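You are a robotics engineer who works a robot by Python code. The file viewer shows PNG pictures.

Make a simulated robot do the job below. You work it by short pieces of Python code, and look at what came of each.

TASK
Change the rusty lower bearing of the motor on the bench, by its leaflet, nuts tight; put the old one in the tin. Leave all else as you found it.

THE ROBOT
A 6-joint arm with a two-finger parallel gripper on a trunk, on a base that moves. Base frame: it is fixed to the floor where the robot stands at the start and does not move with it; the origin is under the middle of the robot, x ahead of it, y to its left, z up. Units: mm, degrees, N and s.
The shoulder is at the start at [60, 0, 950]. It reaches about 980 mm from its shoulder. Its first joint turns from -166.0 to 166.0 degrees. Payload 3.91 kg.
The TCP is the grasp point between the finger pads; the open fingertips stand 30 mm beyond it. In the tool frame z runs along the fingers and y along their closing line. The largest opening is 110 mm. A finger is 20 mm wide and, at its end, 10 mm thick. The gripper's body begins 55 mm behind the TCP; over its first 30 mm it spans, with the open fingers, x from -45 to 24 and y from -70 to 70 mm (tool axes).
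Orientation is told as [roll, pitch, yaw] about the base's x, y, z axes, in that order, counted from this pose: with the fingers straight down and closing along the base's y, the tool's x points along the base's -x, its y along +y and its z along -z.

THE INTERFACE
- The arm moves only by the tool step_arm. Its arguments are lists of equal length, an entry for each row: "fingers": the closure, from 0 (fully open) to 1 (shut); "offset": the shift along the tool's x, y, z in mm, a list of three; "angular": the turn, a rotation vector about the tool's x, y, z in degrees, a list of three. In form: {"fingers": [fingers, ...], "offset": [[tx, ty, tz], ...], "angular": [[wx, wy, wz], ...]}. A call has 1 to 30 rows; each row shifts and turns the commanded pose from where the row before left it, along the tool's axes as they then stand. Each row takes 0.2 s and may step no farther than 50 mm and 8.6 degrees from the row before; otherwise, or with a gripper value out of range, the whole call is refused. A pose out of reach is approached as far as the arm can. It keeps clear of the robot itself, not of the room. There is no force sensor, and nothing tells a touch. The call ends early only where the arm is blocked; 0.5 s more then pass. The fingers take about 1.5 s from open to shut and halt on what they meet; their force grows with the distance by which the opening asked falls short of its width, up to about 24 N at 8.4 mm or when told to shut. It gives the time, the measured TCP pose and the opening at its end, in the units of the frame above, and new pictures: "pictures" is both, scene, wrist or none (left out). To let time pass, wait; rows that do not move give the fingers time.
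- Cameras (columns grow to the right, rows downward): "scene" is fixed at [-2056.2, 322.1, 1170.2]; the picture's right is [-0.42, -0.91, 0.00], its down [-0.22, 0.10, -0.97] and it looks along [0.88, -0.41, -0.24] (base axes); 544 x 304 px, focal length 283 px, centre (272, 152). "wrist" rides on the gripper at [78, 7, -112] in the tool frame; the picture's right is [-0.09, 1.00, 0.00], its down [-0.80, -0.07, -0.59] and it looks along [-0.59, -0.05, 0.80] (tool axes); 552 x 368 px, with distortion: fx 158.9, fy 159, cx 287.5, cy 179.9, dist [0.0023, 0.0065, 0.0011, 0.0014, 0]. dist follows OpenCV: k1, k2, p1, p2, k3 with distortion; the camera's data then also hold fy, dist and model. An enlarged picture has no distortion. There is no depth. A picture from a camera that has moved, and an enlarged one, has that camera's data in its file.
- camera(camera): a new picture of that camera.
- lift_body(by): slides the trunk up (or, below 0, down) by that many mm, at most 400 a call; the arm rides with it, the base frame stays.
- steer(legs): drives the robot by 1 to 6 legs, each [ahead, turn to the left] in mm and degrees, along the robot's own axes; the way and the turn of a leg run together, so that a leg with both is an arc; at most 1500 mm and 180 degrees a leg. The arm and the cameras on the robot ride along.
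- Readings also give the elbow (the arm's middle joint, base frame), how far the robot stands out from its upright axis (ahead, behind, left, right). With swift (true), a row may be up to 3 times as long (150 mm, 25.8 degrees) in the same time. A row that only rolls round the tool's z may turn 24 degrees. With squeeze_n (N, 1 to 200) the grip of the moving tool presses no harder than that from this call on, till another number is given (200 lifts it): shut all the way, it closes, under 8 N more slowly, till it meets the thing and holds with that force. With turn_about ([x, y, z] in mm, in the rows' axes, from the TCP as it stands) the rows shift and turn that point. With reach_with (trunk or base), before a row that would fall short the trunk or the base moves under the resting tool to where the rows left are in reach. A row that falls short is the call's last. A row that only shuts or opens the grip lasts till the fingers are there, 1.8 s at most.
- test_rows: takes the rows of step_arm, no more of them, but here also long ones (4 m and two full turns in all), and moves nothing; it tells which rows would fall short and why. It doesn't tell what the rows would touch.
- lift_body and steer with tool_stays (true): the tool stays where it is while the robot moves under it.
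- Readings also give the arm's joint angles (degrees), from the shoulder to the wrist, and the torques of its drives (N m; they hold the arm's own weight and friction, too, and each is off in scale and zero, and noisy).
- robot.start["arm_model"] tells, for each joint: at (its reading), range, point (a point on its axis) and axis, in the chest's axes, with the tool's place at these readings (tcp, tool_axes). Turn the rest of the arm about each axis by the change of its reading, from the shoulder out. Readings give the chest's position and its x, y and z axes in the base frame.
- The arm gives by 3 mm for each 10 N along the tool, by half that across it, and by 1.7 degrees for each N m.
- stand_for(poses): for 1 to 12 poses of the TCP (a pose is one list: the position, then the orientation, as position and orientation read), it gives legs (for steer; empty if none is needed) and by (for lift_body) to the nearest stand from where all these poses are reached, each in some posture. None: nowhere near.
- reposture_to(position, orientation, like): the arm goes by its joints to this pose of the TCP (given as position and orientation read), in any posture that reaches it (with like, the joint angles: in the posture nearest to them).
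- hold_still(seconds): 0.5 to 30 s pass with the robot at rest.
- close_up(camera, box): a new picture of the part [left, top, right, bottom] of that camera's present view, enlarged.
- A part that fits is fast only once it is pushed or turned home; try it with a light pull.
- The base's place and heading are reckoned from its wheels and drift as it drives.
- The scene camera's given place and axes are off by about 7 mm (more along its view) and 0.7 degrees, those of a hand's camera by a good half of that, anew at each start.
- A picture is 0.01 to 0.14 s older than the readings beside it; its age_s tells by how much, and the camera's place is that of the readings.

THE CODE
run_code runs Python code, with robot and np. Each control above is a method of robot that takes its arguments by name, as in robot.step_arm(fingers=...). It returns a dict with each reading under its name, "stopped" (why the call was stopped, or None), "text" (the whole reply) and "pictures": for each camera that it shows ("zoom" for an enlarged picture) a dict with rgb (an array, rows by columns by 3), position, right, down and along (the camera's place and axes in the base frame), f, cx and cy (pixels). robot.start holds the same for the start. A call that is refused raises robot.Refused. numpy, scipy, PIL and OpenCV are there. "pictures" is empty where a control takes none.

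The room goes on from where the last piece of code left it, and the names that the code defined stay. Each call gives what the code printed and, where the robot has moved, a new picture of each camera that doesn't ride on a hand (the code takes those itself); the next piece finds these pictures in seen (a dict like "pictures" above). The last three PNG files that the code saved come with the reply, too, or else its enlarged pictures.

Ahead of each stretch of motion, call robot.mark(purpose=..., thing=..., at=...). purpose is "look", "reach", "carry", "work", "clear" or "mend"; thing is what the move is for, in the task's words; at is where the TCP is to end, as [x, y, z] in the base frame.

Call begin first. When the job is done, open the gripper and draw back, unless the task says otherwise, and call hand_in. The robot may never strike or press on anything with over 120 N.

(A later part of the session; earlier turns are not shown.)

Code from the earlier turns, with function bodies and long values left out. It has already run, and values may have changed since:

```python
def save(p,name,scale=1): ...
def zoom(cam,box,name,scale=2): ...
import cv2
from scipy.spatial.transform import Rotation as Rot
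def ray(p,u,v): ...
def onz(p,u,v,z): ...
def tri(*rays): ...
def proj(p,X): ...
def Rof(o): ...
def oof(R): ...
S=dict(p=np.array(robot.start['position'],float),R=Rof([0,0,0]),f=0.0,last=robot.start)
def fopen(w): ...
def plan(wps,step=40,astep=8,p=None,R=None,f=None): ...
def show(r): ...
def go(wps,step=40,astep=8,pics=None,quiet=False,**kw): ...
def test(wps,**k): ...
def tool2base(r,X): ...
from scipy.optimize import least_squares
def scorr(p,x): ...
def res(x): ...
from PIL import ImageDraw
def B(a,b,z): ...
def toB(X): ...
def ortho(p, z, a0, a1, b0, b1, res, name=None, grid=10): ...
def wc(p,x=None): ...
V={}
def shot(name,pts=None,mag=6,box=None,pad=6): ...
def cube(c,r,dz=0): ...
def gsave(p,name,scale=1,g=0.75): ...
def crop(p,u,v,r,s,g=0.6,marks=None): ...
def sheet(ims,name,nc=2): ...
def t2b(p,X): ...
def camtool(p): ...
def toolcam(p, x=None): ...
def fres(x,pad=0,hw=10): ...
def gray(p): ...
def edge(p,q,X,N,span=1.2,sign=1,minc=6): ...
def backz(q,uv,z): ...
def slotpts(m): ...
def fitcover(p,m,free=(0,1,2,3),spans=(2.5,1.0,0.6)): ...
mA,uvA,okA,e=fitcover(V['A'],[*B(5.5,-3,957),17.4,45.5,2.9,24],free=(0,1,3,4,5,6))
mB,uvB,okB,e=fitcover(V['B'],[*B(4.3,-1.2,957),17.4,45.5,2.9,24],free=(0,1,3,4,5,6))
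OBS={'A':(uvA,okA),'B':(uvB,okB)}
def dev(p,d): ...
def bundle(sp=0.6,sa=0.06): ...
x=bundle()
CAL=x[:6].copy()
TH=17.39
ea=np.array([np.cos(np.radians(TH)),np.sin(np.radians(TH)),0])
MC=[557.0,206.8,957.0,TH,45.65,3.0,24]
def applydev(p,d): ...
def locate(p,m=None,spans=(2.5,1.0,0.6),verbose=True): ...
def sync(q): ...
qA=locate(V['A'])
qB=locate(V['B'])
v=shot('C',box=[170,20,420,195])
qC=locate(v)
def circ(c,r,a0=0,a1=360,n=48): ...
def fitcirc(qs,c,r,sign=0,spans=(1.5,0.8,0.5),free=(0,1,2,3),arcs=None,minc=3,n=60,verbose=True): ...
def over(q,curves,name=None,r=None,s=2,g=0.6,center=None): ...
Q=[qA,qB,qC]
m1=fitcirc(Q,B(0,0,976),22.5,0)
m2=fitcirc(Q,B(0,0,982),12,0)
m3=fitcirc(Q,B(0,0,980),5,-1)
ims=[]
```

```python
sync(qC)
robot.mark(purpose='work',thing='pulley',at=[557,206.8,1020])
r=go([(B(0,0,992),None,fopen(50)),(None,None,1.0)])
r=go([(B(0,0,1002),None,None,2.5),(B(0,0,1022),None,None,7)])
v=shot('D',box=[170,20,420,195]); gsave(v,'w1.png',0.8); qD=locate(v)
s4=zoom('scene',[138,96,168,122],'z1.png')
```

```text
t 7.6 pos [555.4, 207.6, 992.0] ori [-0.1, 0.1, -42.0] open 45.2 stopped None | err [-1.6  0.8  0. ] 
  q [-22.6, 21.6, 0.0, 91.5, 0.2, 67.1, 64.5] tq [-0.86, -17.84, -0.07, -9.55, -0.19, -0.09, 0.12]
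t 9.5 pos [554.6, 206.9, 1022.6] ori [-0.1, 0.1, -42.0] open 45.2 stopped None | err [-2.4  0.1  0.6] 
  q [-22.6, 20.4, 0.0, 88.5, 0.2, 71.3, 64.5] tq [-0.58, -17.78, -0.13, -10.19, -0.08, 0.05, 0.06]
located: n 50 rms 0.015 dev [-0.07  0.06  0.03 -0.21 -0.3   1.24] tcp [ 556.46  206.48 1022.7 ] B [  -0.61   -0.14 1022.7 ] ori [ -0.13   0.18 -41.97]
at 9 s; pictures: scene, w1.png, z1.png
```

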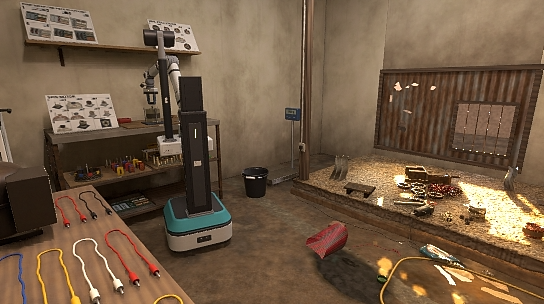

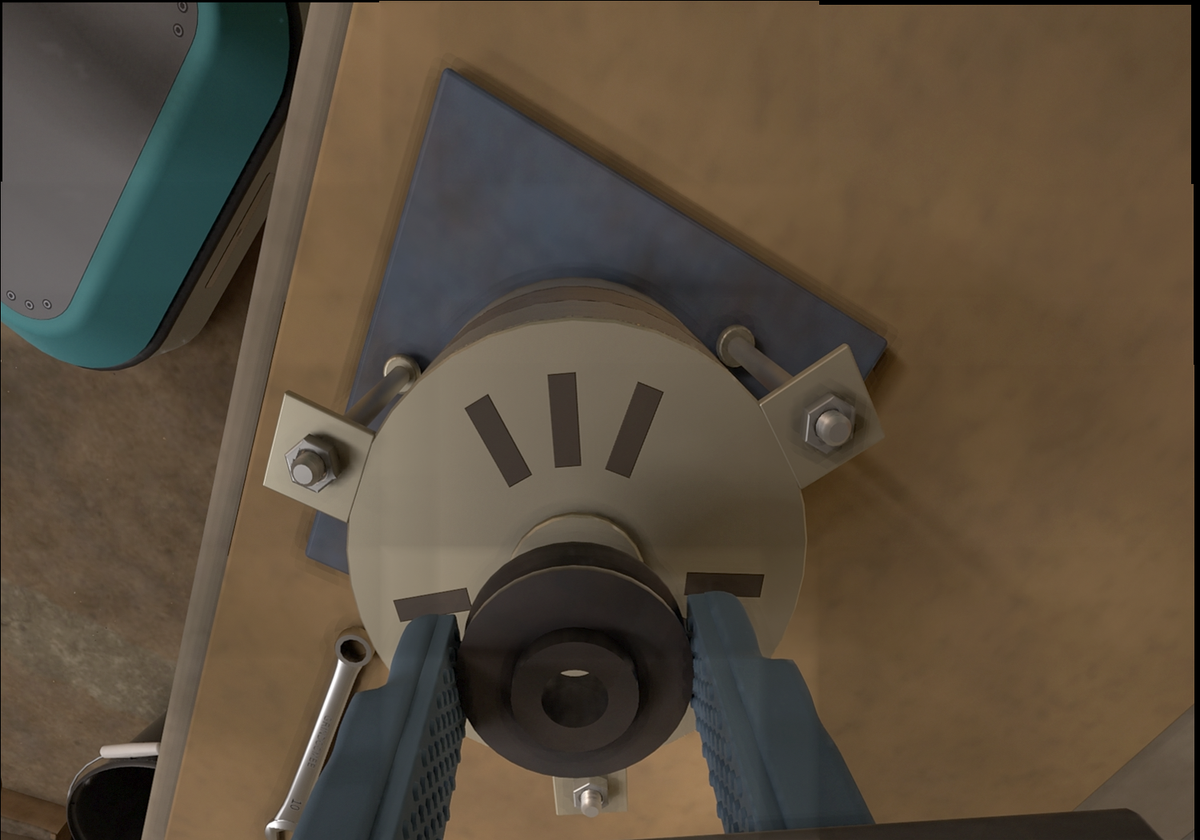

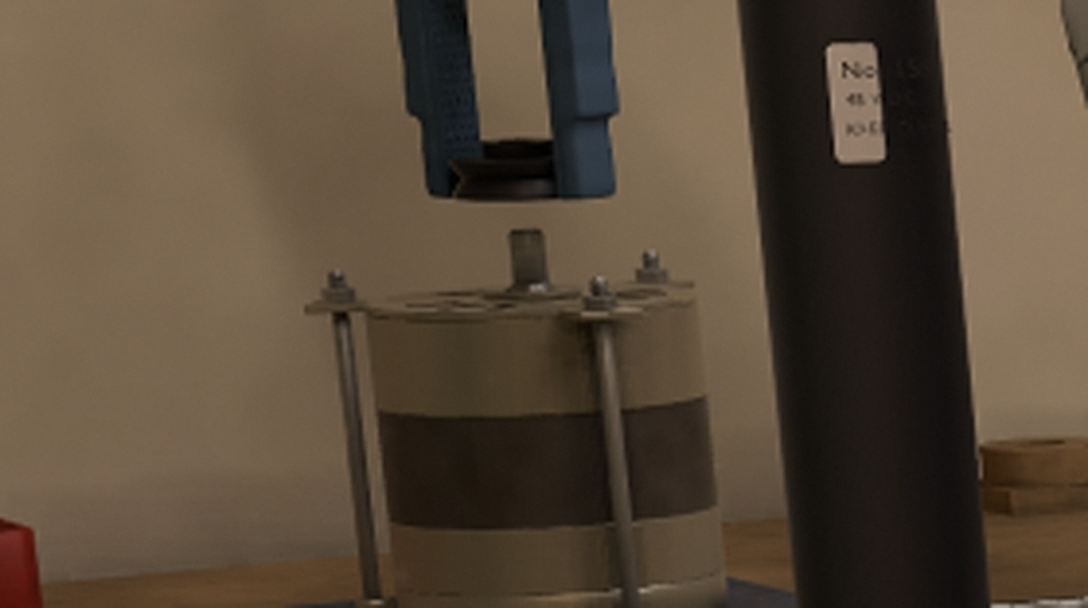

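```python
def sqpts(m,n=14):  # a0,b0,z,theta,ha,hb
    th=np.radians(m[3]); X=[];N=[]
    for k in range(4):
        a=th+k*np.pi/2; e=np.array([np.cos(a),np.sin(a),0]); t=np.array([-e[1],e[0],0])
        h,l=(m[4],m[5]) if k%2==0 else (m[5],m[4])
        for s_ in np.linspace(-l+5,l-5,n): X.append(np.array(m[:3])+e*h+t*s_);N.append(e)
    return np.array(X),np.array(N)
def chroma(p):
    q={k:v for k,v in p.items() if k!='g'}; a=p['rgb'].astype(np.float32)
    q['g']=cv2.GaussianBlur(a[...,0]-a[...,2],(0,0),0.8); return q
Q=[qA,qB,qC,qD]; m=np.array([557,206.8,839,TH,80,80.])
for sp in(4,2,1):
    X,N=sqpts(m); obs=[edge(chroma(q),wc(q),X,N,sp,1,minc=15) for q in Q]
    def rs(m):
        X,N=sqpts(m); return np.concatenate([((backz(wc(q),uv,m[2])-X)*N).sum(1)[ok] for q,(uv,ok) in zip(Q,obs)])
    s=least_squares(rs,m,loss='cauchy',f_scale=0.15); m=s.x
print('plate',m,toB(m[:3]),(abs(s.fun)<0.2).sum(),len(s.fun)); MP=m.copy()
# spanner ring, seen in A and D
ims=[]
for q in (qA,qD):
    X=B(-53,-116,836); ims.append(crop(q,*proj(wc(q),X)[0],50,5,marks=proj(wc(q),X)))
X=B(30,-246,840); ims.append(crop(qA,*proj(wc(qA),X)[0],60,4,marks=proj(wc(qA),X)))
sheet(ims,'c1.png',3)
t,R=camtool(qD); m=fitcirc([qD],t+[0,0,-16],23,0,free=(0,1,2)); print('in hand',R.T@(m[:3]-t))
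m=fitcirc([qD],t+[0,0,-10],11.9,0,free=(0,1,2)); print('in hand',R.T@(m[:3]-t))
s5=zoom('scene',[136,112,160,127],'z1.png')
```

```text
plate [686.53 247.1  841.58  17.43 215.2   79.78] [135.66  -0.25 841.58] 48 51
circle [ 556.17  206.69 1007.1    23.  ] B [  -0.83    0.14 1007.1 ] inl 39 / 57
in hand [ 0.3 -0.  15.6]
circle [ 556.67  206.13 1012.49   11.9 ] B [  -0.52   -0.54 1012.49] inl 43 / 47
in hand [-0.43 -0.1  10.2 ]
at 9 s; pictures: c1.png, z1.png
```

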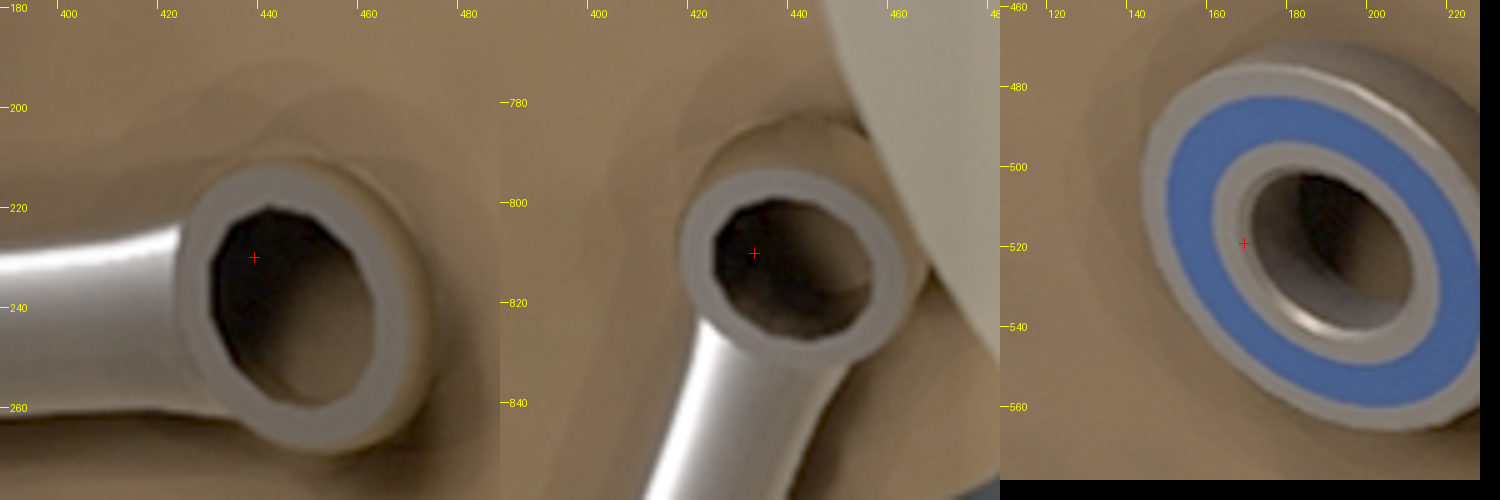

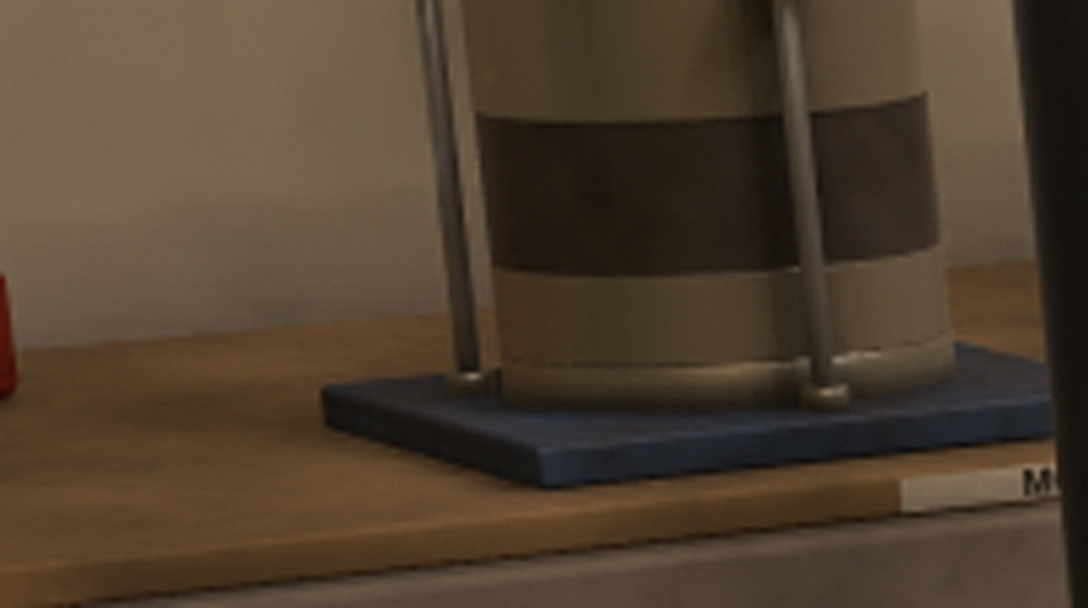

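```python
print('ring',tri(ray(wc(qA),446.5,240),ray(wc(qD),441,813)))
def yawof(R): return oof(R)[2]
def flow(pts,yaw0=None,yaw1=None,f1=None,v=42,rad=45,endv=10,frange=(0.05,0.8),yrange=(0.0,0.85),R1=None,startv=18):
    """rounded polyline from the present place through pts -> waypoint list, one per row"""
    P=[S['p'].copy()]+[np.array(p,float) for p in pts]; D=[P[0]]
    for i in range(1,len(P)-1):
        l0=np.linalg.norm(P[i]-P[i-1]);l1=np.linalg.norm(P[i+1]-P[i]); r0=min(rad,l0*0.5);r1=min(rad,l1*0.5)
        a=P[i]+(P[i-1]-P[i])*r0/l0;b=P[i]+(P[i+1]-P[i])*r1/l1
        for t in np.linspace(0,1,12): D.append((1-t)**2*a+2*t*(1-t)*P[i]+t*t*b)
    D.append(P[-1]); D=np.array(D); s=np.r_[0,np.cumsum(np.linalg.norm(np.diff(D,axis=0),axis=1))]; L=s[-1]
    Rs=S['R'].copy()
    if yaw1 is not None: dy=yaw1-S['yaw']; rv=np.array([0,0,dy])
    elif R1 is not None: rv=Rot.from_matrix(R1@Rs.T).as_rotvec(degrees=True)
    else: rv=np.zeros(3)
    ang=np.linalg.norm(rv)
    if ang>0: v=min(v,8.3*L*(yrange[1]-yrange[0])/ang)
    ss=[0.]
    while ss[-1]<L-1e-6:
        x=ss[-1]; st=min(v,startv+0.8*x,max(endv,0.45*(L-x))); ss.append(min(L,x+st))
    out=[];f0=S['f']
    for x in ss[1:]:
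        u=x/L; p=np.array([np.interp(x,s,D[:,k]) for k in range(3)])
        ky=np.clip((u-yrange[0])/(yrange[1]-yrange[0]),0,1); kf=np.clip((u-frange[0])/(frange[1]-frange[0]),0,1)
        out.append((p,Rot.from_rotvec(rv*ky,degrees=True).as_matrix()@Rs,f0 if f1 is None else f0+(f1-f0)*kf,50))
    if yaw1 is not None: S['yaw']=yaw1
    return out
S['yaw']=-42.
_plan=plan
def plan(wps,step=40,astep=8.5,**k): return _plan(wps,step,8.5,**k)
sync(qD); ZB=832.
PUL=B(-45,170,ZB)
robot.mark(purpose='carry',thing='pulley',at=(PUL+[0,0,32]).tolist())
r=go(flow([B(-40,160,1022),PUL+[0,0,40]]))
v=shot('E',box=[170,20,420,195]); gsave(v,'w1.png',0.8)
s5=zoom('scene',[122,110,150,128],'z1.png')
```

```text
ring (array([542.98,  83.93, 840.67]), [0.0, 0.0])
t 12.1 pos [462.1, 356.7, 872.4] ori [-0.1, 0.1, -42.0] open 45.2 stopped None | err [-1.15  1.12  0.4 ] 
  q [-41.5, 29.1, 0.0, 100.1, 0.3, 51.0, 83.3] tq [-0.17, -20.76, -0.05, -8.98, -0.12, 0.01, 0.03]
at 12 s; pictures: scene, w1.png, z1.png
```

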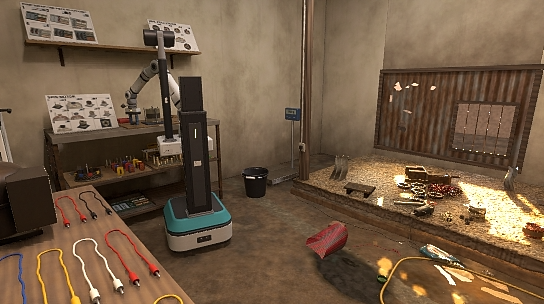

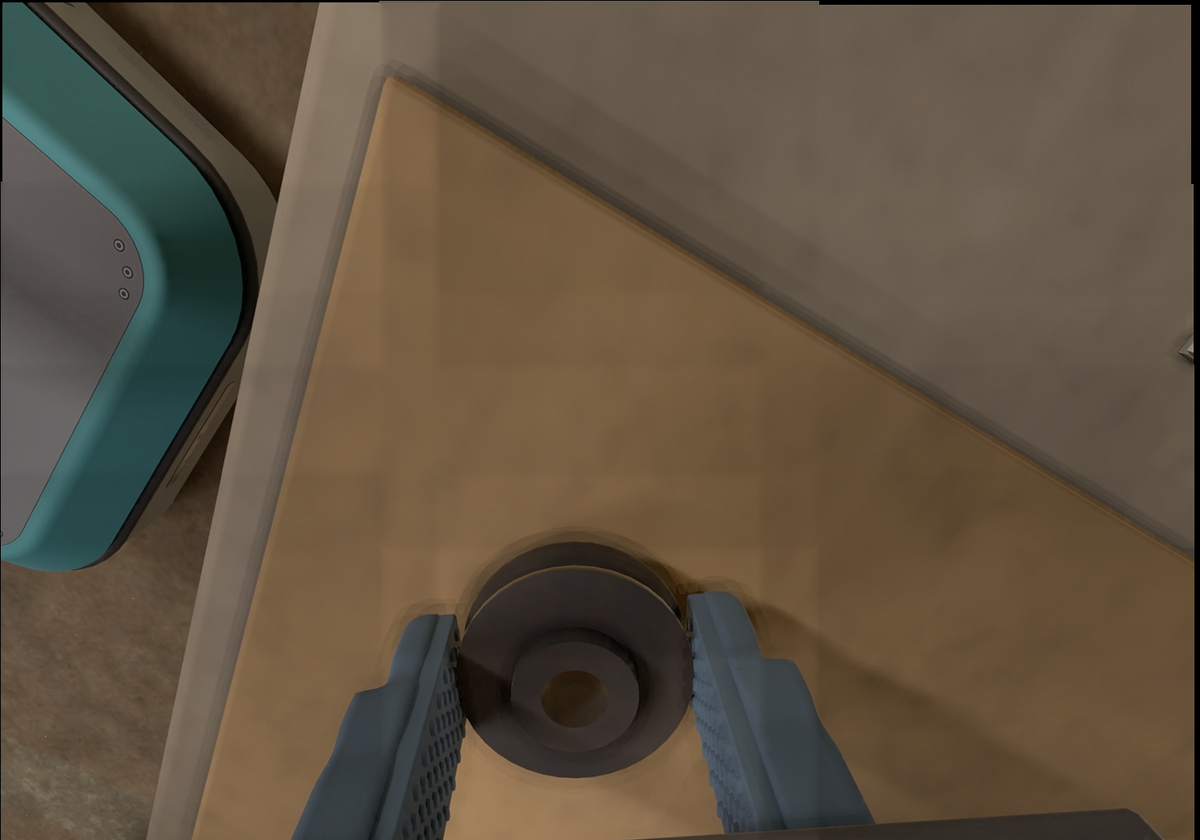

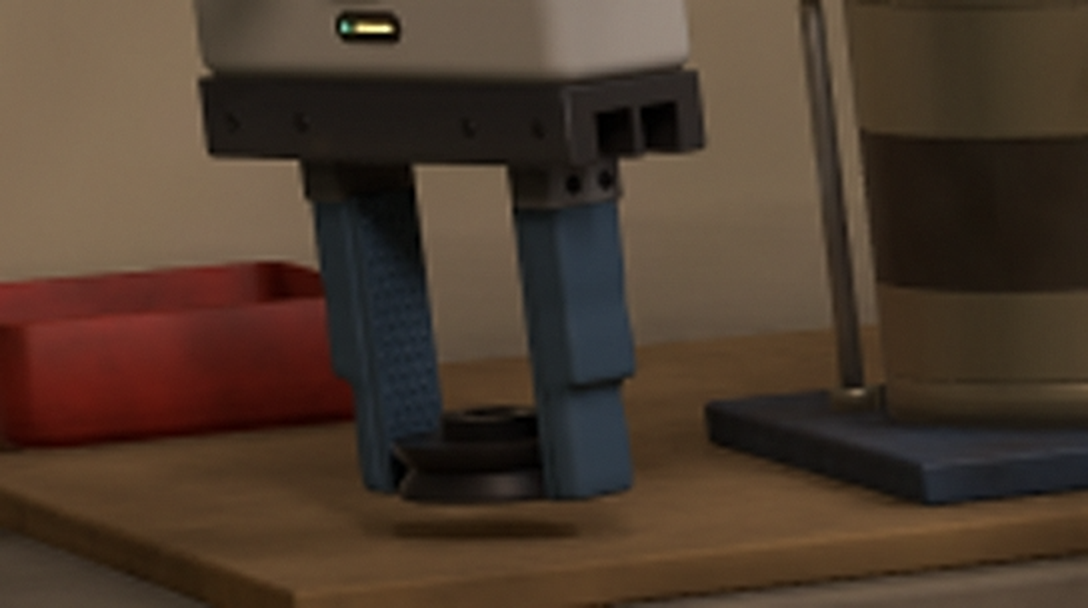

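```python
r=go([(PUL+[0,0,30.5],None,None,5)])
robot.mark(purpose='clear',thing='pulley',at=(PUL+[0,0,70]).tolist())
r=go([(None,None,fopen(58))])
v=shot('F',box=[230,100,350,195]); t,R=camtool(v); m=fitcirc([v],t+[0,0,-16],23,0,free=(0,1,2)); print('pulley',m, t); PULm=m.copy()
NUT=[B(64.5*np.cos(np.radians(a)),64.5*np.sin(np.radians(a)),957) for a in (180,60,-60)]
robot.mark(purpose='reach',thing='front nut',at=(NUT[0]+[0,0,48]).tolist())
r=go(flow([PUL+[0,0,190],NUT[0]+[0,0,62],NUT[0]+[0,0,46]],yaw1=TH-120,f1=fopen(22),frange=(0.2,0.8),yrange=(0.2,0.9)))
v=shot('G',box=[190,30,420,195]); gsave(v,'w1.png',0.8); qG=locate(v)
```

```text
t 12.8 pos [462.8, 356.2, 861.3] ori [-0.1, 0.1, -42.0] open 45.2 stopped None | err [-0.45  0.62 -1.2 ] 
  q [-41.4, 29.6, 0.0, 100.8, 0.3, 49.6, 83.1] tq [-0.53, -20.04, 0.06, -8.33, -0.14, -0.14, 0.01]
t 13.6 pos [462.8, 356.2, 861.0] ori [-0.1, 0.1, -42.0] open 57.9 stopped None | err [-0.45  0.62 -1.5 ] 
  q [-41.4, 29.6, 0.0, 100.8, 0.3, 49.6, 83.1] tq [-0.57, -20.58, -0.11, -8.39, -0.1, -0.05, 0.1]
circle [462.36 353.17 845.29  23.  ] B [-46.57 167.96 845.29] inl 38 / 60
pulley [462.36 353.17 845.29  23.  ] [462.56 352.99 862.  ]
t 16.6 pos [494.8, 186.6, 1002.5] ori [-0.2, 0.2, -102.5] open 22.2 stopped None | err [-0.65 -0.92 -0.5 ] 
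  q [-23.2, 12.4, 0.0, 102.9, 0.3, 64.7, 125.6] tq [-1.03, -15.31, 0.27, -9.52, -0.25, -0.08, 0.11]
located: n 99 rms 0.019 dev [0.06 0.14 0.05 0.08 0.27 0.91] tcp [ 496.58  187.44 1003.26] B [ -63.45   -0.42 1003.26] ori [  -0.27    0.14 -102.53]
at 17 s; pictures: scene, w1.png
```

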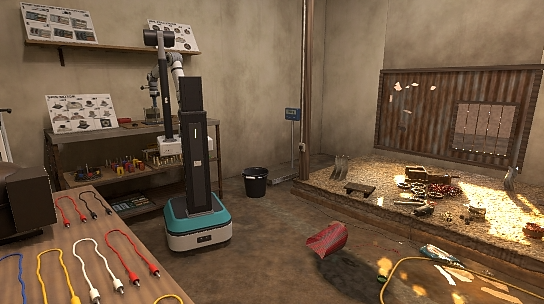

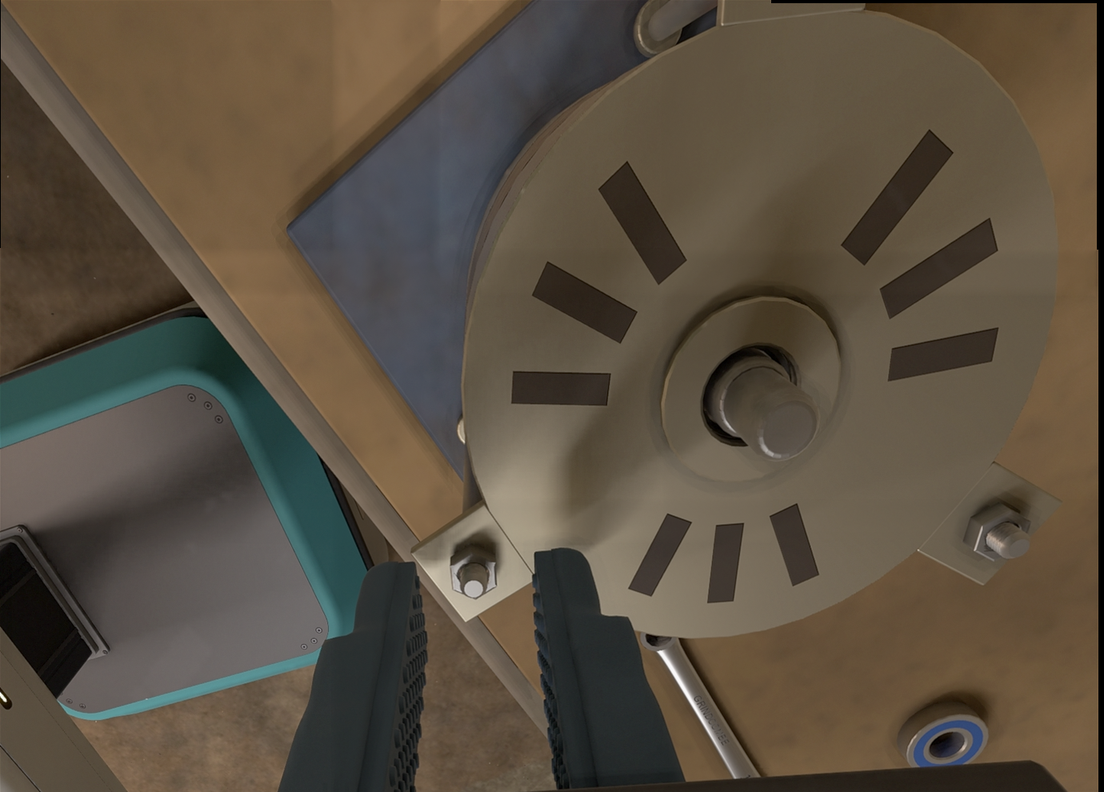

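```python
for n,q in (('A',qA),('B',qB),('C',qC),('D',qD),('G',qG)): OBS[n]=q['obs']
x=bundle(); 
def hexpts(c,th,af=10.0):
    X=[];N=[]
    for k in range(6):
        a=np.radians(th+60*k); e=np.array([np.cos(a),np.sin(a),0]); t=np.array([-e[1],e[0],0])
        for s_ in(-2,-1,0,1,2): X.append(np.array(c)+e*af/2+t*s_);N.append(e)
    return np.array(X),np.array(N)
ims=[over(qG,[hexpts(NUT[0]+[0,0,5],TH+90)[0],hexpts(NUT[0],TH+90)[0],circ(NUT[0]+[0,0,10.5],2.2,n=16)[0]],r=55,s=6),
     over(qG,[hexpts(NUT[2]+[0,0,5],TH+90)[0],hexpts(NUT[2],TH+90)[0],circ(NUT[2]+[0,0,10.5],2.2,n=16)[0]],r=55,s=6)]
sheet(ims,'c1.png')
p=V['G'];o=p['opening']/2+0.54; ims=[]
for sg in(-1,1):
    uv=proj(toolcam(p),[[9.63,sg*o,30],[-9.63,sg*o,30]]); print(uv); ims.append(crop(p,uv[:,0].mean()+sg*15,uv[:,1].mean()-15,90,3,marks=uv))
sheet(ims,'c2.png')
over(qG,[circ(B(0,0,960),14)[0],circ(B(0,0,960),7.5)[0],circ(B(0,0,981),5)[0]],'c3.png',r=150,s=3);
```

```text
cal [-0.12 -0.09 -0.11 -1.87  3.29  3.29] +- [0.03 0.05 0.05 0.15 0.14 0.58] pad [ 0.56 -0.36] 
cover [556.98 206.73 956.47  17.35] +- [0.31 0.31 0.59 0.07] cost 66.83531050227563
A [ 0.12  0.02 -0.04 -0.61  0.37 -0.87]
B [-0.02  0.04  0.    0.56 -0.57 -0.3 ]
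C [ 0.02 -0.02  0.    0.31  0.44  0.22]
D [-0.01 -0.    0.02 -0.26 -0.46  0.63]
G [ 0.04  0.09  0.03 -0.01  0.22  0.32]
[[519.93 700.88]
 [534.17 804.56]]
[[665.8  689.18]
 [669.91 794.47]]
at 17 s; pictures: c1.png, c2.png, c3.png
```

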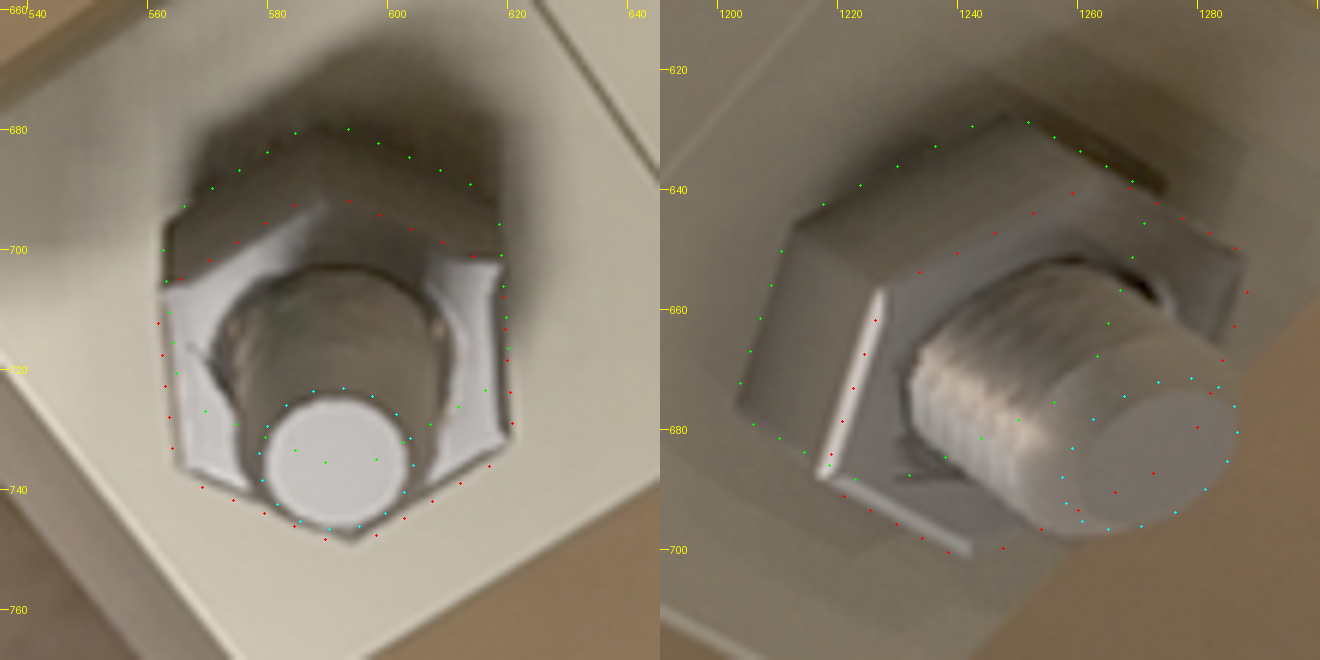

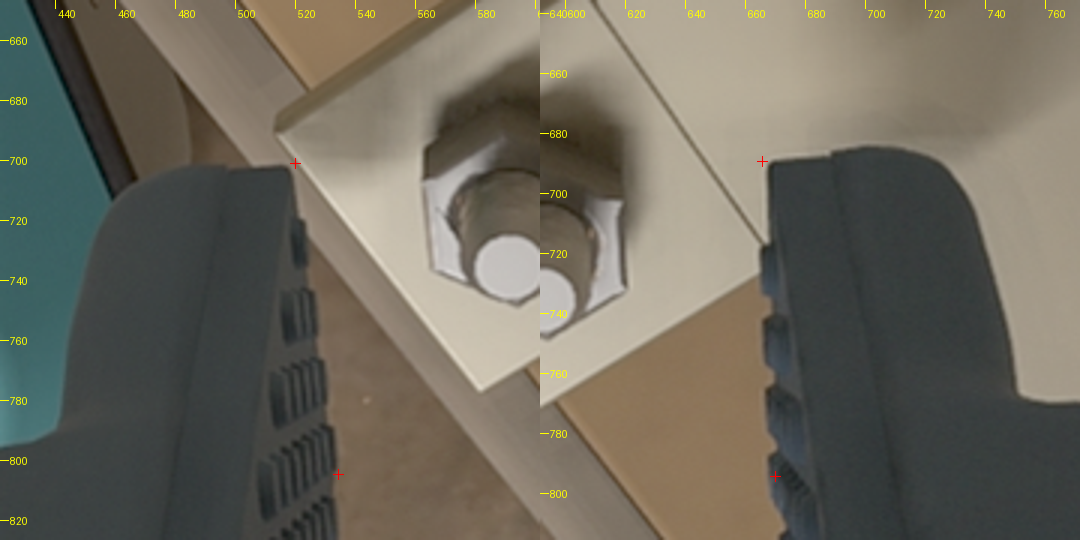

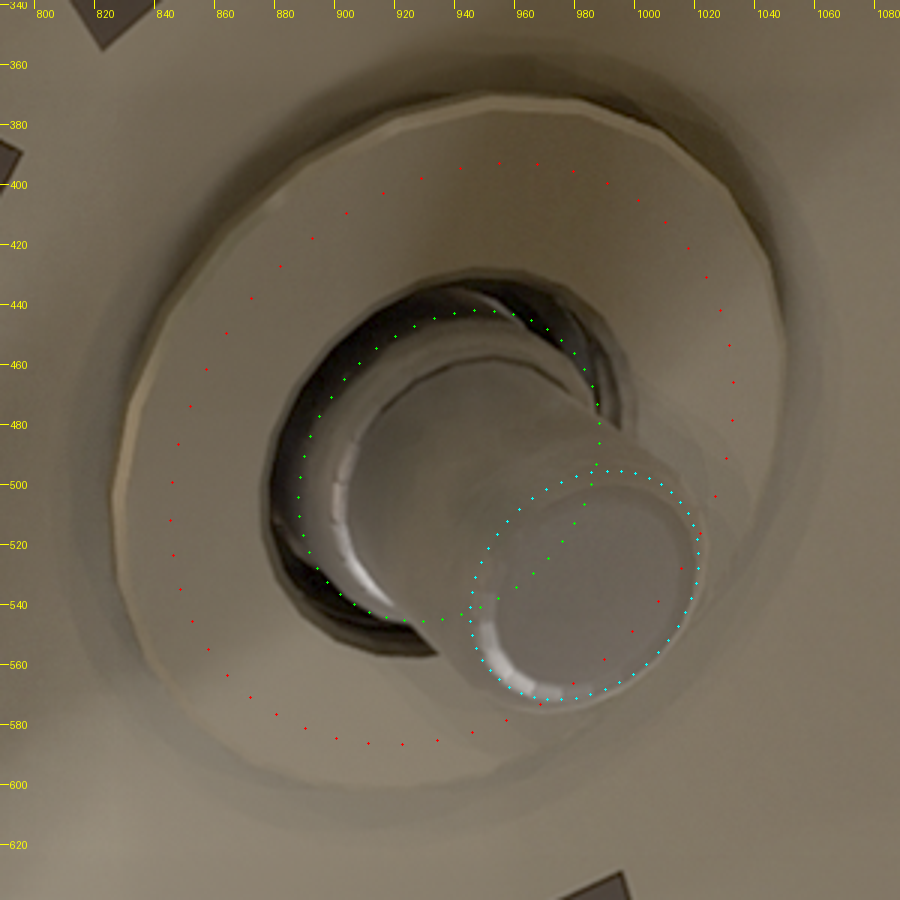

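```python
CAL=x[:6].copy(); qG=locate(V['G']); sync(qG)
def roll(dy,rate=23.5,f=None):
    """turn about the vertical by dy (deg, + = anticlockwise from above)"""
    n=int(np.ceil(abs(dy)/rate-1e-9)); R=S['R'].copy(); f0=S['f']
    out=[(None,R@Rot.from_rotvec([0,0,-dy*(i+1)/n],degrees=True).as_matrix(),None if f is None else f0+(f-f0)*(i+1)/n,50,24) for i in range(n)]
    S['yaw']+=dy; return out
def nutshot(name,k,z=5):
    v=shot(name,box=[200,40,400,195]); return v
robot.mark(purpose='reach',thing='front nut',at=(NUT[0]+[0,0,31]).tolist())
r=go([(NUT[0]+[0,0,31.2],None,fopen(15),6)])
v=nutshot('H',0); qH=locate(v)
over(qH,[hexpts(NUT[0]+[0,0,5],TH+90)[0]],'c1.png',r=110,s=4)
s5=zoom('scene',[150,103,162,111],'z1.png')
```

```text
located: n 99 rms 0.018 dev [0.04 0.1  0.07 0.03 0.25 0.86] tcp [ 496.54  187.42 1003.21] B [ -63.49   -0.43 1003.21] ori [  -0.22    0.14 -102.51]
t 17.9 pos [492.3, 187.6, 987.8] ori [-0.1, 0.2, -102.5] open 20.4 stopped None | err [-3.15  0.08 -0.4 ] 
  q [-23.4, 12.9, 0.0, 104.7, 0.3, 62.4, 125.8] tq [-0.55, -14.4, -0.1, -9.29, -0.14, -0.15, 0.06]
located: n 78 rms 0.015 dev [0.16 0.05 0.03 0.4  1.28 1.54] tcp [494.05 187.72 988.42] B [-65.77   0.61 988.42] ori [  -0.14    0.17 -102.5 ]
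at 18 s; pictures: scene, c1.png, z1.png
```

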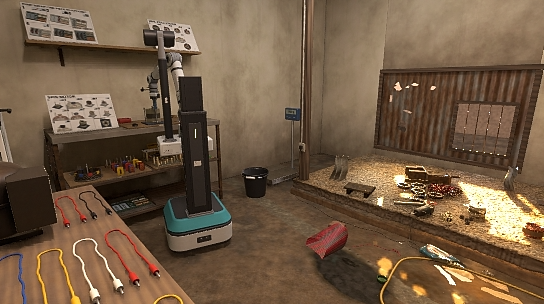

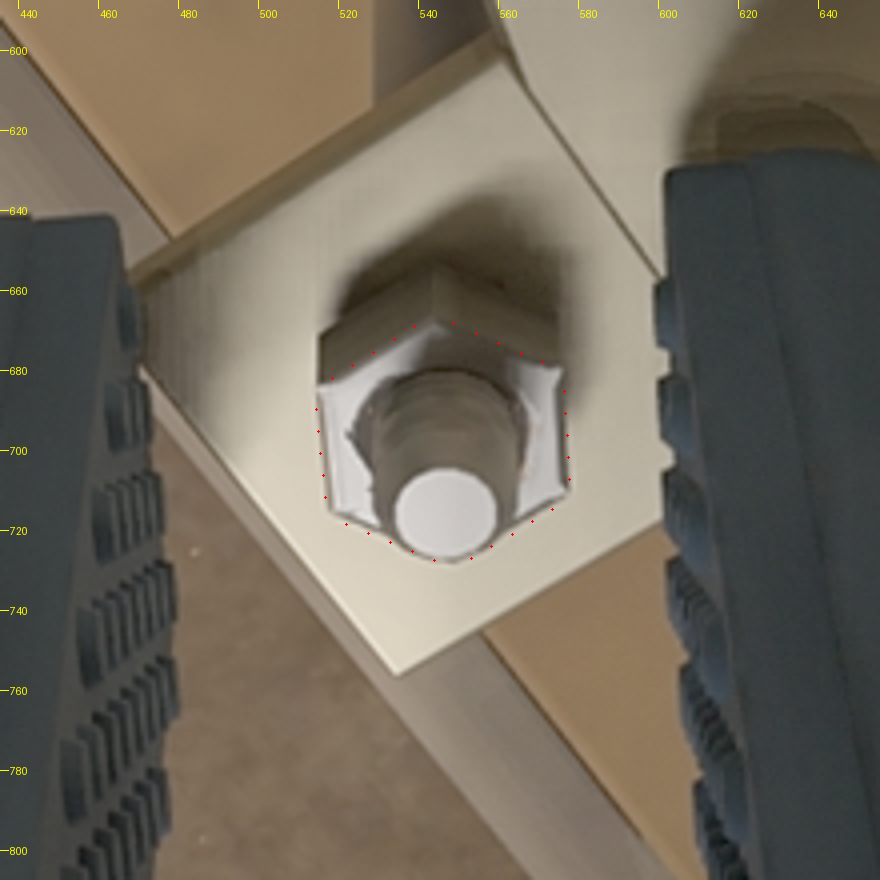

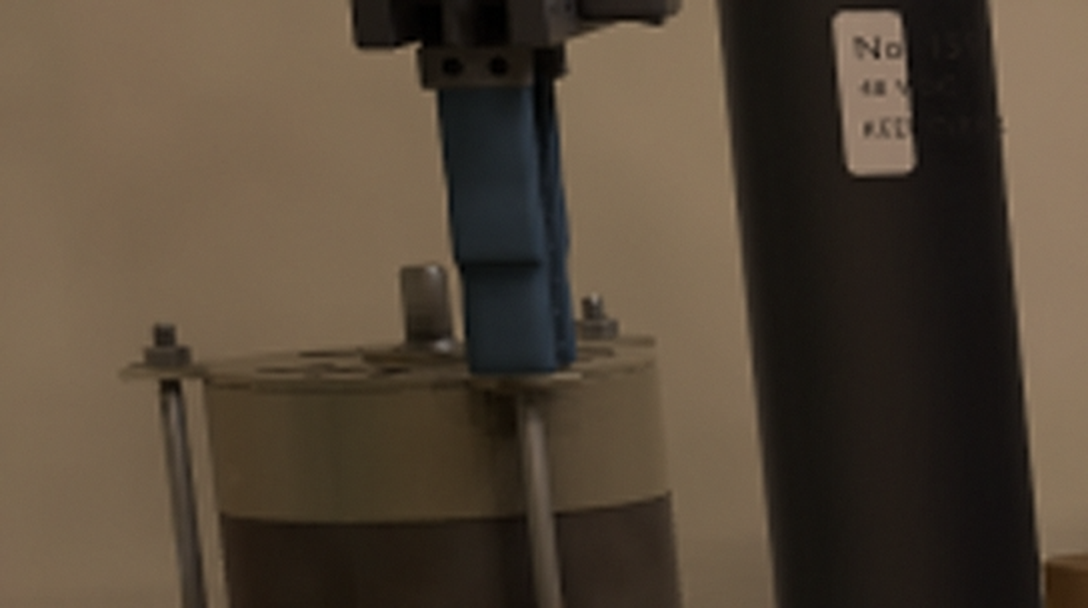

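```python
sync(qH)
robot.mark(purpose='work',thing='front nut',at=(NUT[0]+[0,0,31]).tolist())
r=go([(NUT[0]+[-0.3,0,31.2],None,None),(None,None,1.0)])
v=nutshot('I',0); qI=locate(v)
r=go(roll(40,10))
v=nutshot('J',0); qJ=locate(v)
sheet([over(q,[hexpts(NUT[0]+[0,0,5],TH+90)[0]],r=80,s=4) for q in(qI,qJ)],'c1.png')
```

```text
t 18.6 pos [492.8, 187.0, 987.6] ori [-0.1, 0.2, -102.5] open 9.0 stopped None | err [-2.35 -0.52 -0.6 ] 
  q [-23.3, 13.1, 0.0, 104.5, 0.3, 62.4, 125.6] tq [-0.43, -15.27, 0.22, -9.56, -0.29, -0.09, 0.12]
located: n 80 rms 0.020 dev [0.11 0.04 0.03 0.66 0.81 0.26] tcp [495.4  187.29 988.15] B [-64.61  -0.21 988.15] ori [  -0.14    0.19 -102.49]
t 20.0 pos [493.0, 187.0, 987.7] ori [0.0, 0.4, -62.2] open 9.0 stopped None | err [-2.15 -0.52 -0.5 ] 
  q [-23.2, 13.2, 0.0, 104.4, 0.3, 62.6, 85.4] tq [0.89, -14.57, -0.11, -10.56, -0.5, -0.47, 0.07]
located: n 85 rms 0.026 dev [-0.03  0.13 -0.1   1.57  0.42  1.88] tcp [495.62 187.36 988.32] B [-64.38  -0.2  988.32] ori [ -0.22   0.16 -62.34]
at 20 s; pictures: scene, c1.png
```

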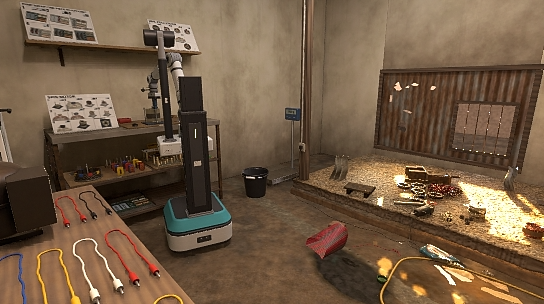

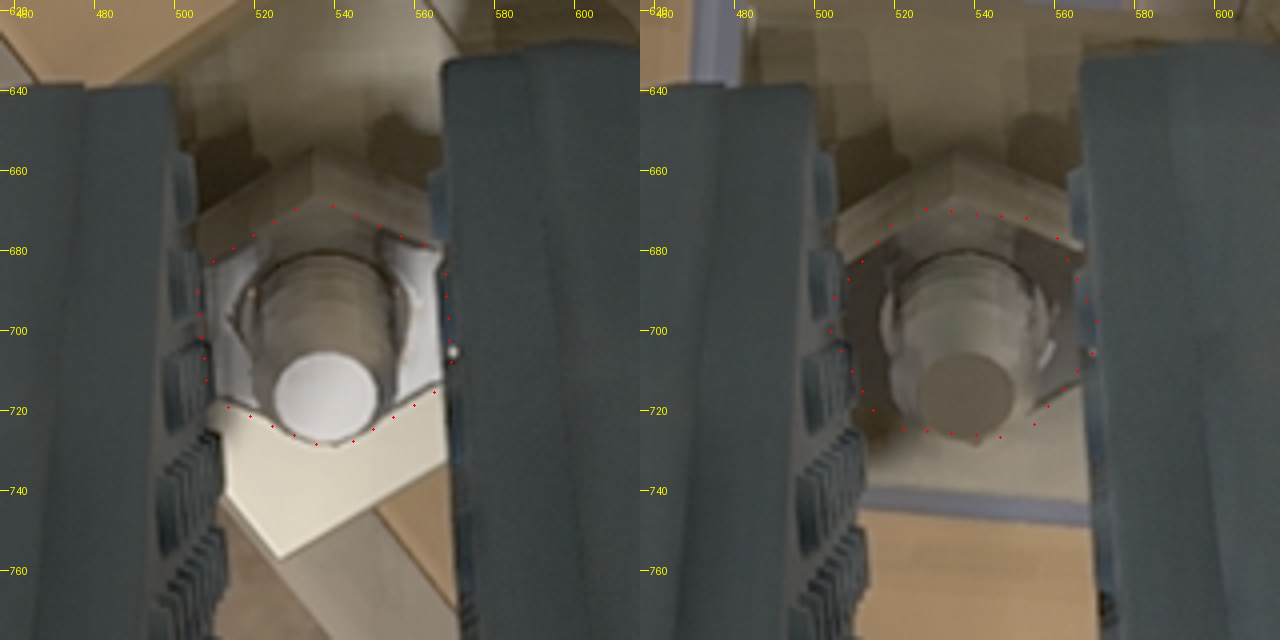

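```python
r=go(roll(190-S['yaw']))
v=nutshot('K',0); qK=locate(v)
def fitnut(q,c,th,free=(2,3),verbose=True):
    m=np.r_[c,th].astype(float); free=list(free)
    for sp in(0.8,0.5):
        X,N=hexpts(m[:3],m[3],9.8); uv,ok=edge(q,wc(q),X,N,sp,0,3)
        def rs(x):
            mm=m.copy();mm[free]=x;X,N=hexpts(mm[:3],mm[3],9.8); return ((backz(wc(q),uv,mm[2])-X)*N).sum(1)[ok]
        s=least_squares(rs,m[free],loss='cauchy',f_scale=0.08); m[free]=s.x
    if verbose: print('nut',m,(abs(s.fun)<0.12).sum(),len(s.fun))
    return m
sheet([over(qK,[hexpts(NUT[0]+[0,0,5],190+90)[0],hexpts(NUT[0]+[0,0,6],190+90)[0]],r=80,s=4),over(qK,[circ(NUT[0]+[0,0,11],2,n=12)[0]],r=80,s=4)],'c1.png')
s5=zoom('scene',[150,103,162,111],'z1.png')
```

```text
t 22.8 pos [494.1, 186.9, 989.1] ori [-0.1, -0.3, -169.8] open 9.0 stopped None | err [-1.05 -0.62  0.9 ] 
  q [-23.3, 13.2, 0.0, 104.2, 0.2, 62.8, -167.0] tq [0.63, -13.73, -0.15, -9.16, -0.46, -0.49, 0.11]
located: n 66 rms 0.016 dev [ 0.01  0.    0.03  0.4  -0.2   1.15] tcp [495.51 187.51 988.89] B [-64.44  -0.03 988.89] ori [  -0.14   -0.39 -169.79]
at 23 s; pictures: scene, c1.png, z1.png
```

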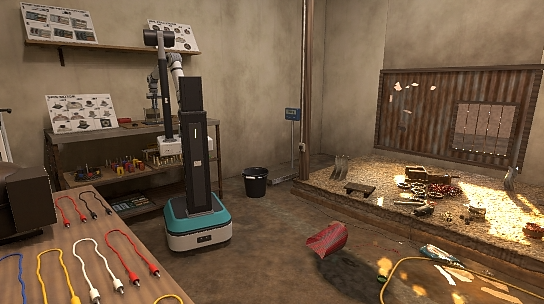

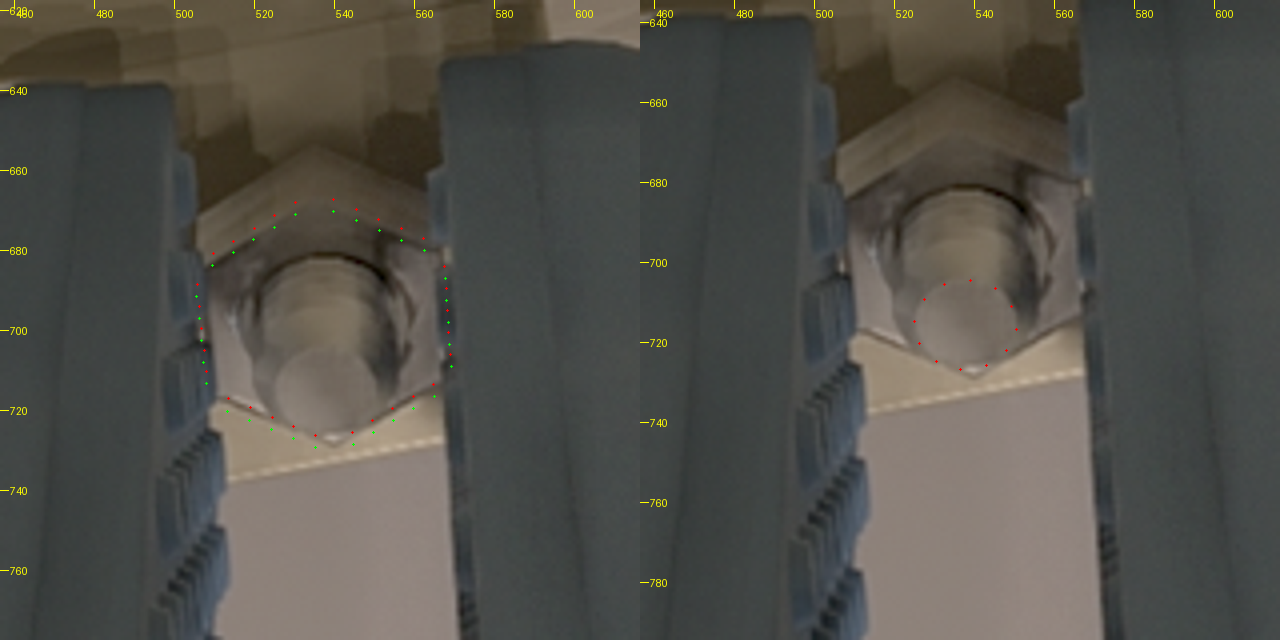

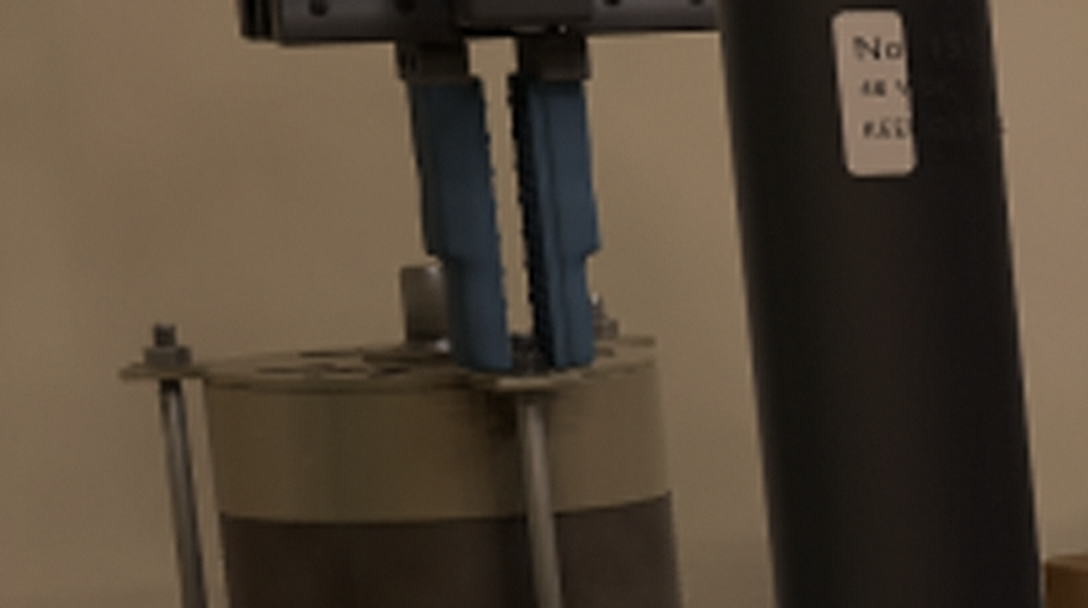

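```python
def rollz(dy,dz):
    """roll with a small shift in height taken in the first row"""
    s=np.sign(dy); R=S['R']@Rot.from_rotvec([0,0,-8*s],degrees=True).as_matrix(); R0_=S['R']; S['R']=R; S['yaw']+=8*s
    rest=roll(dy-8*s); S['R']=R0_
    return [(S['p']+(np.array([0,0,dz]) if np.isscalar(dz) else dz),R,None)]+rest
def seq(*parts):
    """parts are functions giving waypoint lists; each sees the pose that the one before leaves"""
    keep={k:(S[k].copy() if hasattr(S[k],'copy') else S[k]) for k in('p','R','f')}; W=[]
    for f in parts:
        w=f() if callable(f) else f; W+=w; _,_,_,S['p'],S['R'],S['f']=plan(w)
    S.update(keep); return W
def quick(name,m=None,verbose=True):
    v=shot(name,box=[200,45,375,165]); return locate(v,m,verbose=verbose)
turned={0:292.6,1:0,2:0}
def unscrew(k,back=300,pull=2.5):
    zn=957+31.2+turned[k]/360
    W=seq([(None,None,fopen(17))],lambda:rollz(-back,zn-S['p'][2]),[(None,None,1.0)],lambda:rollz(back,pull))
    r=go(W,quiet=True); turned[k]+=back
    q=quick('n',verbose=False); t,_=camtool(q)
    print('turned %.0f'%turned[k],'open',r['opening'],'tcp-nut',t-NUT[k],'thread z %.2f'%(31.2+turned[k]/360),'cmd %.2f'%(S['p'][2]-957),'tq',r['joint torques'])
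    return q
q=unscrew(0); q1_=q
q=unscrew(0)
sheet([over(q_,[hexpts(NUT[0]+[0,0,5+t_/360],190+90)[0]],r=80,s=4) for q_,t_ in((q1_,592),(q,892))],'c1.png')
```

```text
turned 593 open 9.0 tcp-nut [-0.6  -0.07 32.84] thread z 32.85 cmd 34.51 tq [0.83, -18.27, 0.05, -12.97, -1.07, -1.13, 0.12]
turned 893 open 9.0 tcp-nut [-0.05 -0.04 33.66] thread z 33.68 cmd 35.35 tq [1.18, -16.29, -0.04, -10.38, -0.83, -0.16, 0.12]
at 38 s; pictures: scene, c1.png
```

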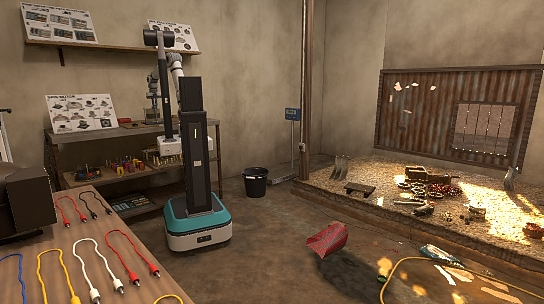

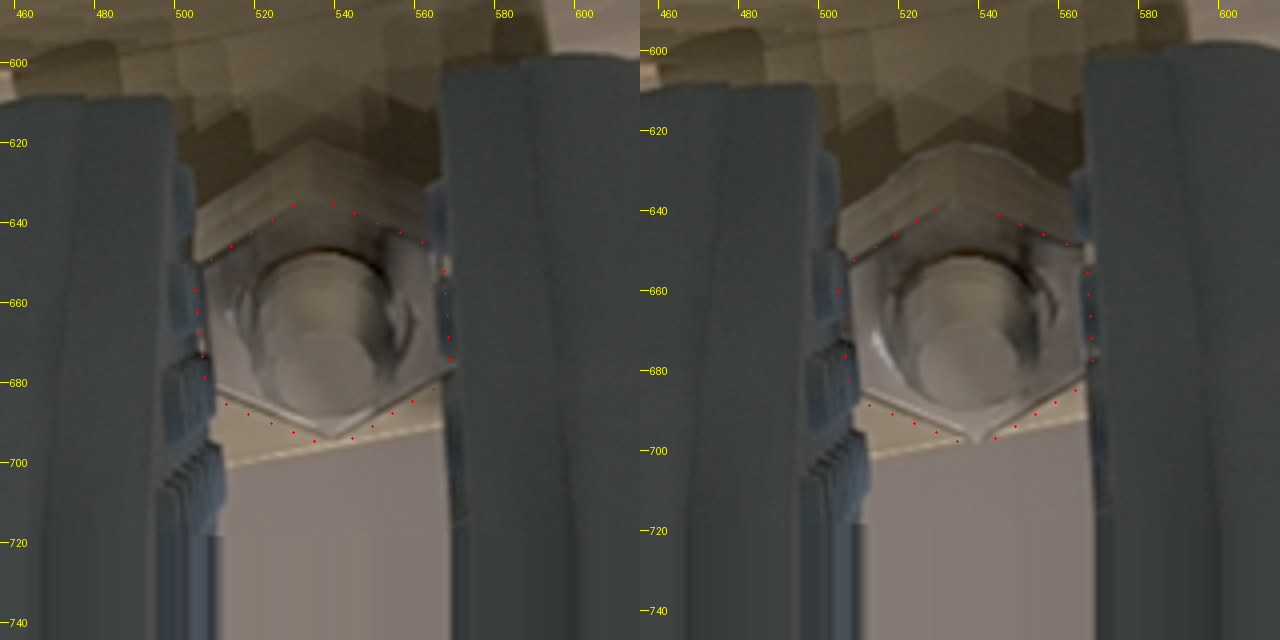

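```python
def quick(name,m=None,verbose=True):
    v=shot(name,box=[200,55,372,178],pad=0); return locate(v,m,verbose=verbose)
for i in range(4):
    q=unscrew(0); t,_=camtool(q)
    if t[2]-957>31.2+turned[0]/360+0.8 or abs(S['last']['opening']-9)>0.6: print('free?'); break
over(q,[hexpts(NUT[0]+[0,0,5+turned[0]/360],190+90)[0]],'c1.png',r=80,s=4)
s5=zoom('scene',[150,103,162,111],'z1.png')
```

```text
turned 1193 open 9.2 tcp-nut [ 0.53  0.14 33.81] thread z 34.51 cmd 36.18 tq [-0.23, -17.92, -0.09, -11.9, -0.02, -0.43, 0.04]
turned 1493 open 9.2 tcp-nut [ 0.29 -0.58 36.84] thread z 35.35 cmd 37.01 tq [0.44, -14.97, 0.06, -9.29, -0.26, -0.08, 0.1]
free?
at 53 s; pictures: scene, c1.png, z1.png
```

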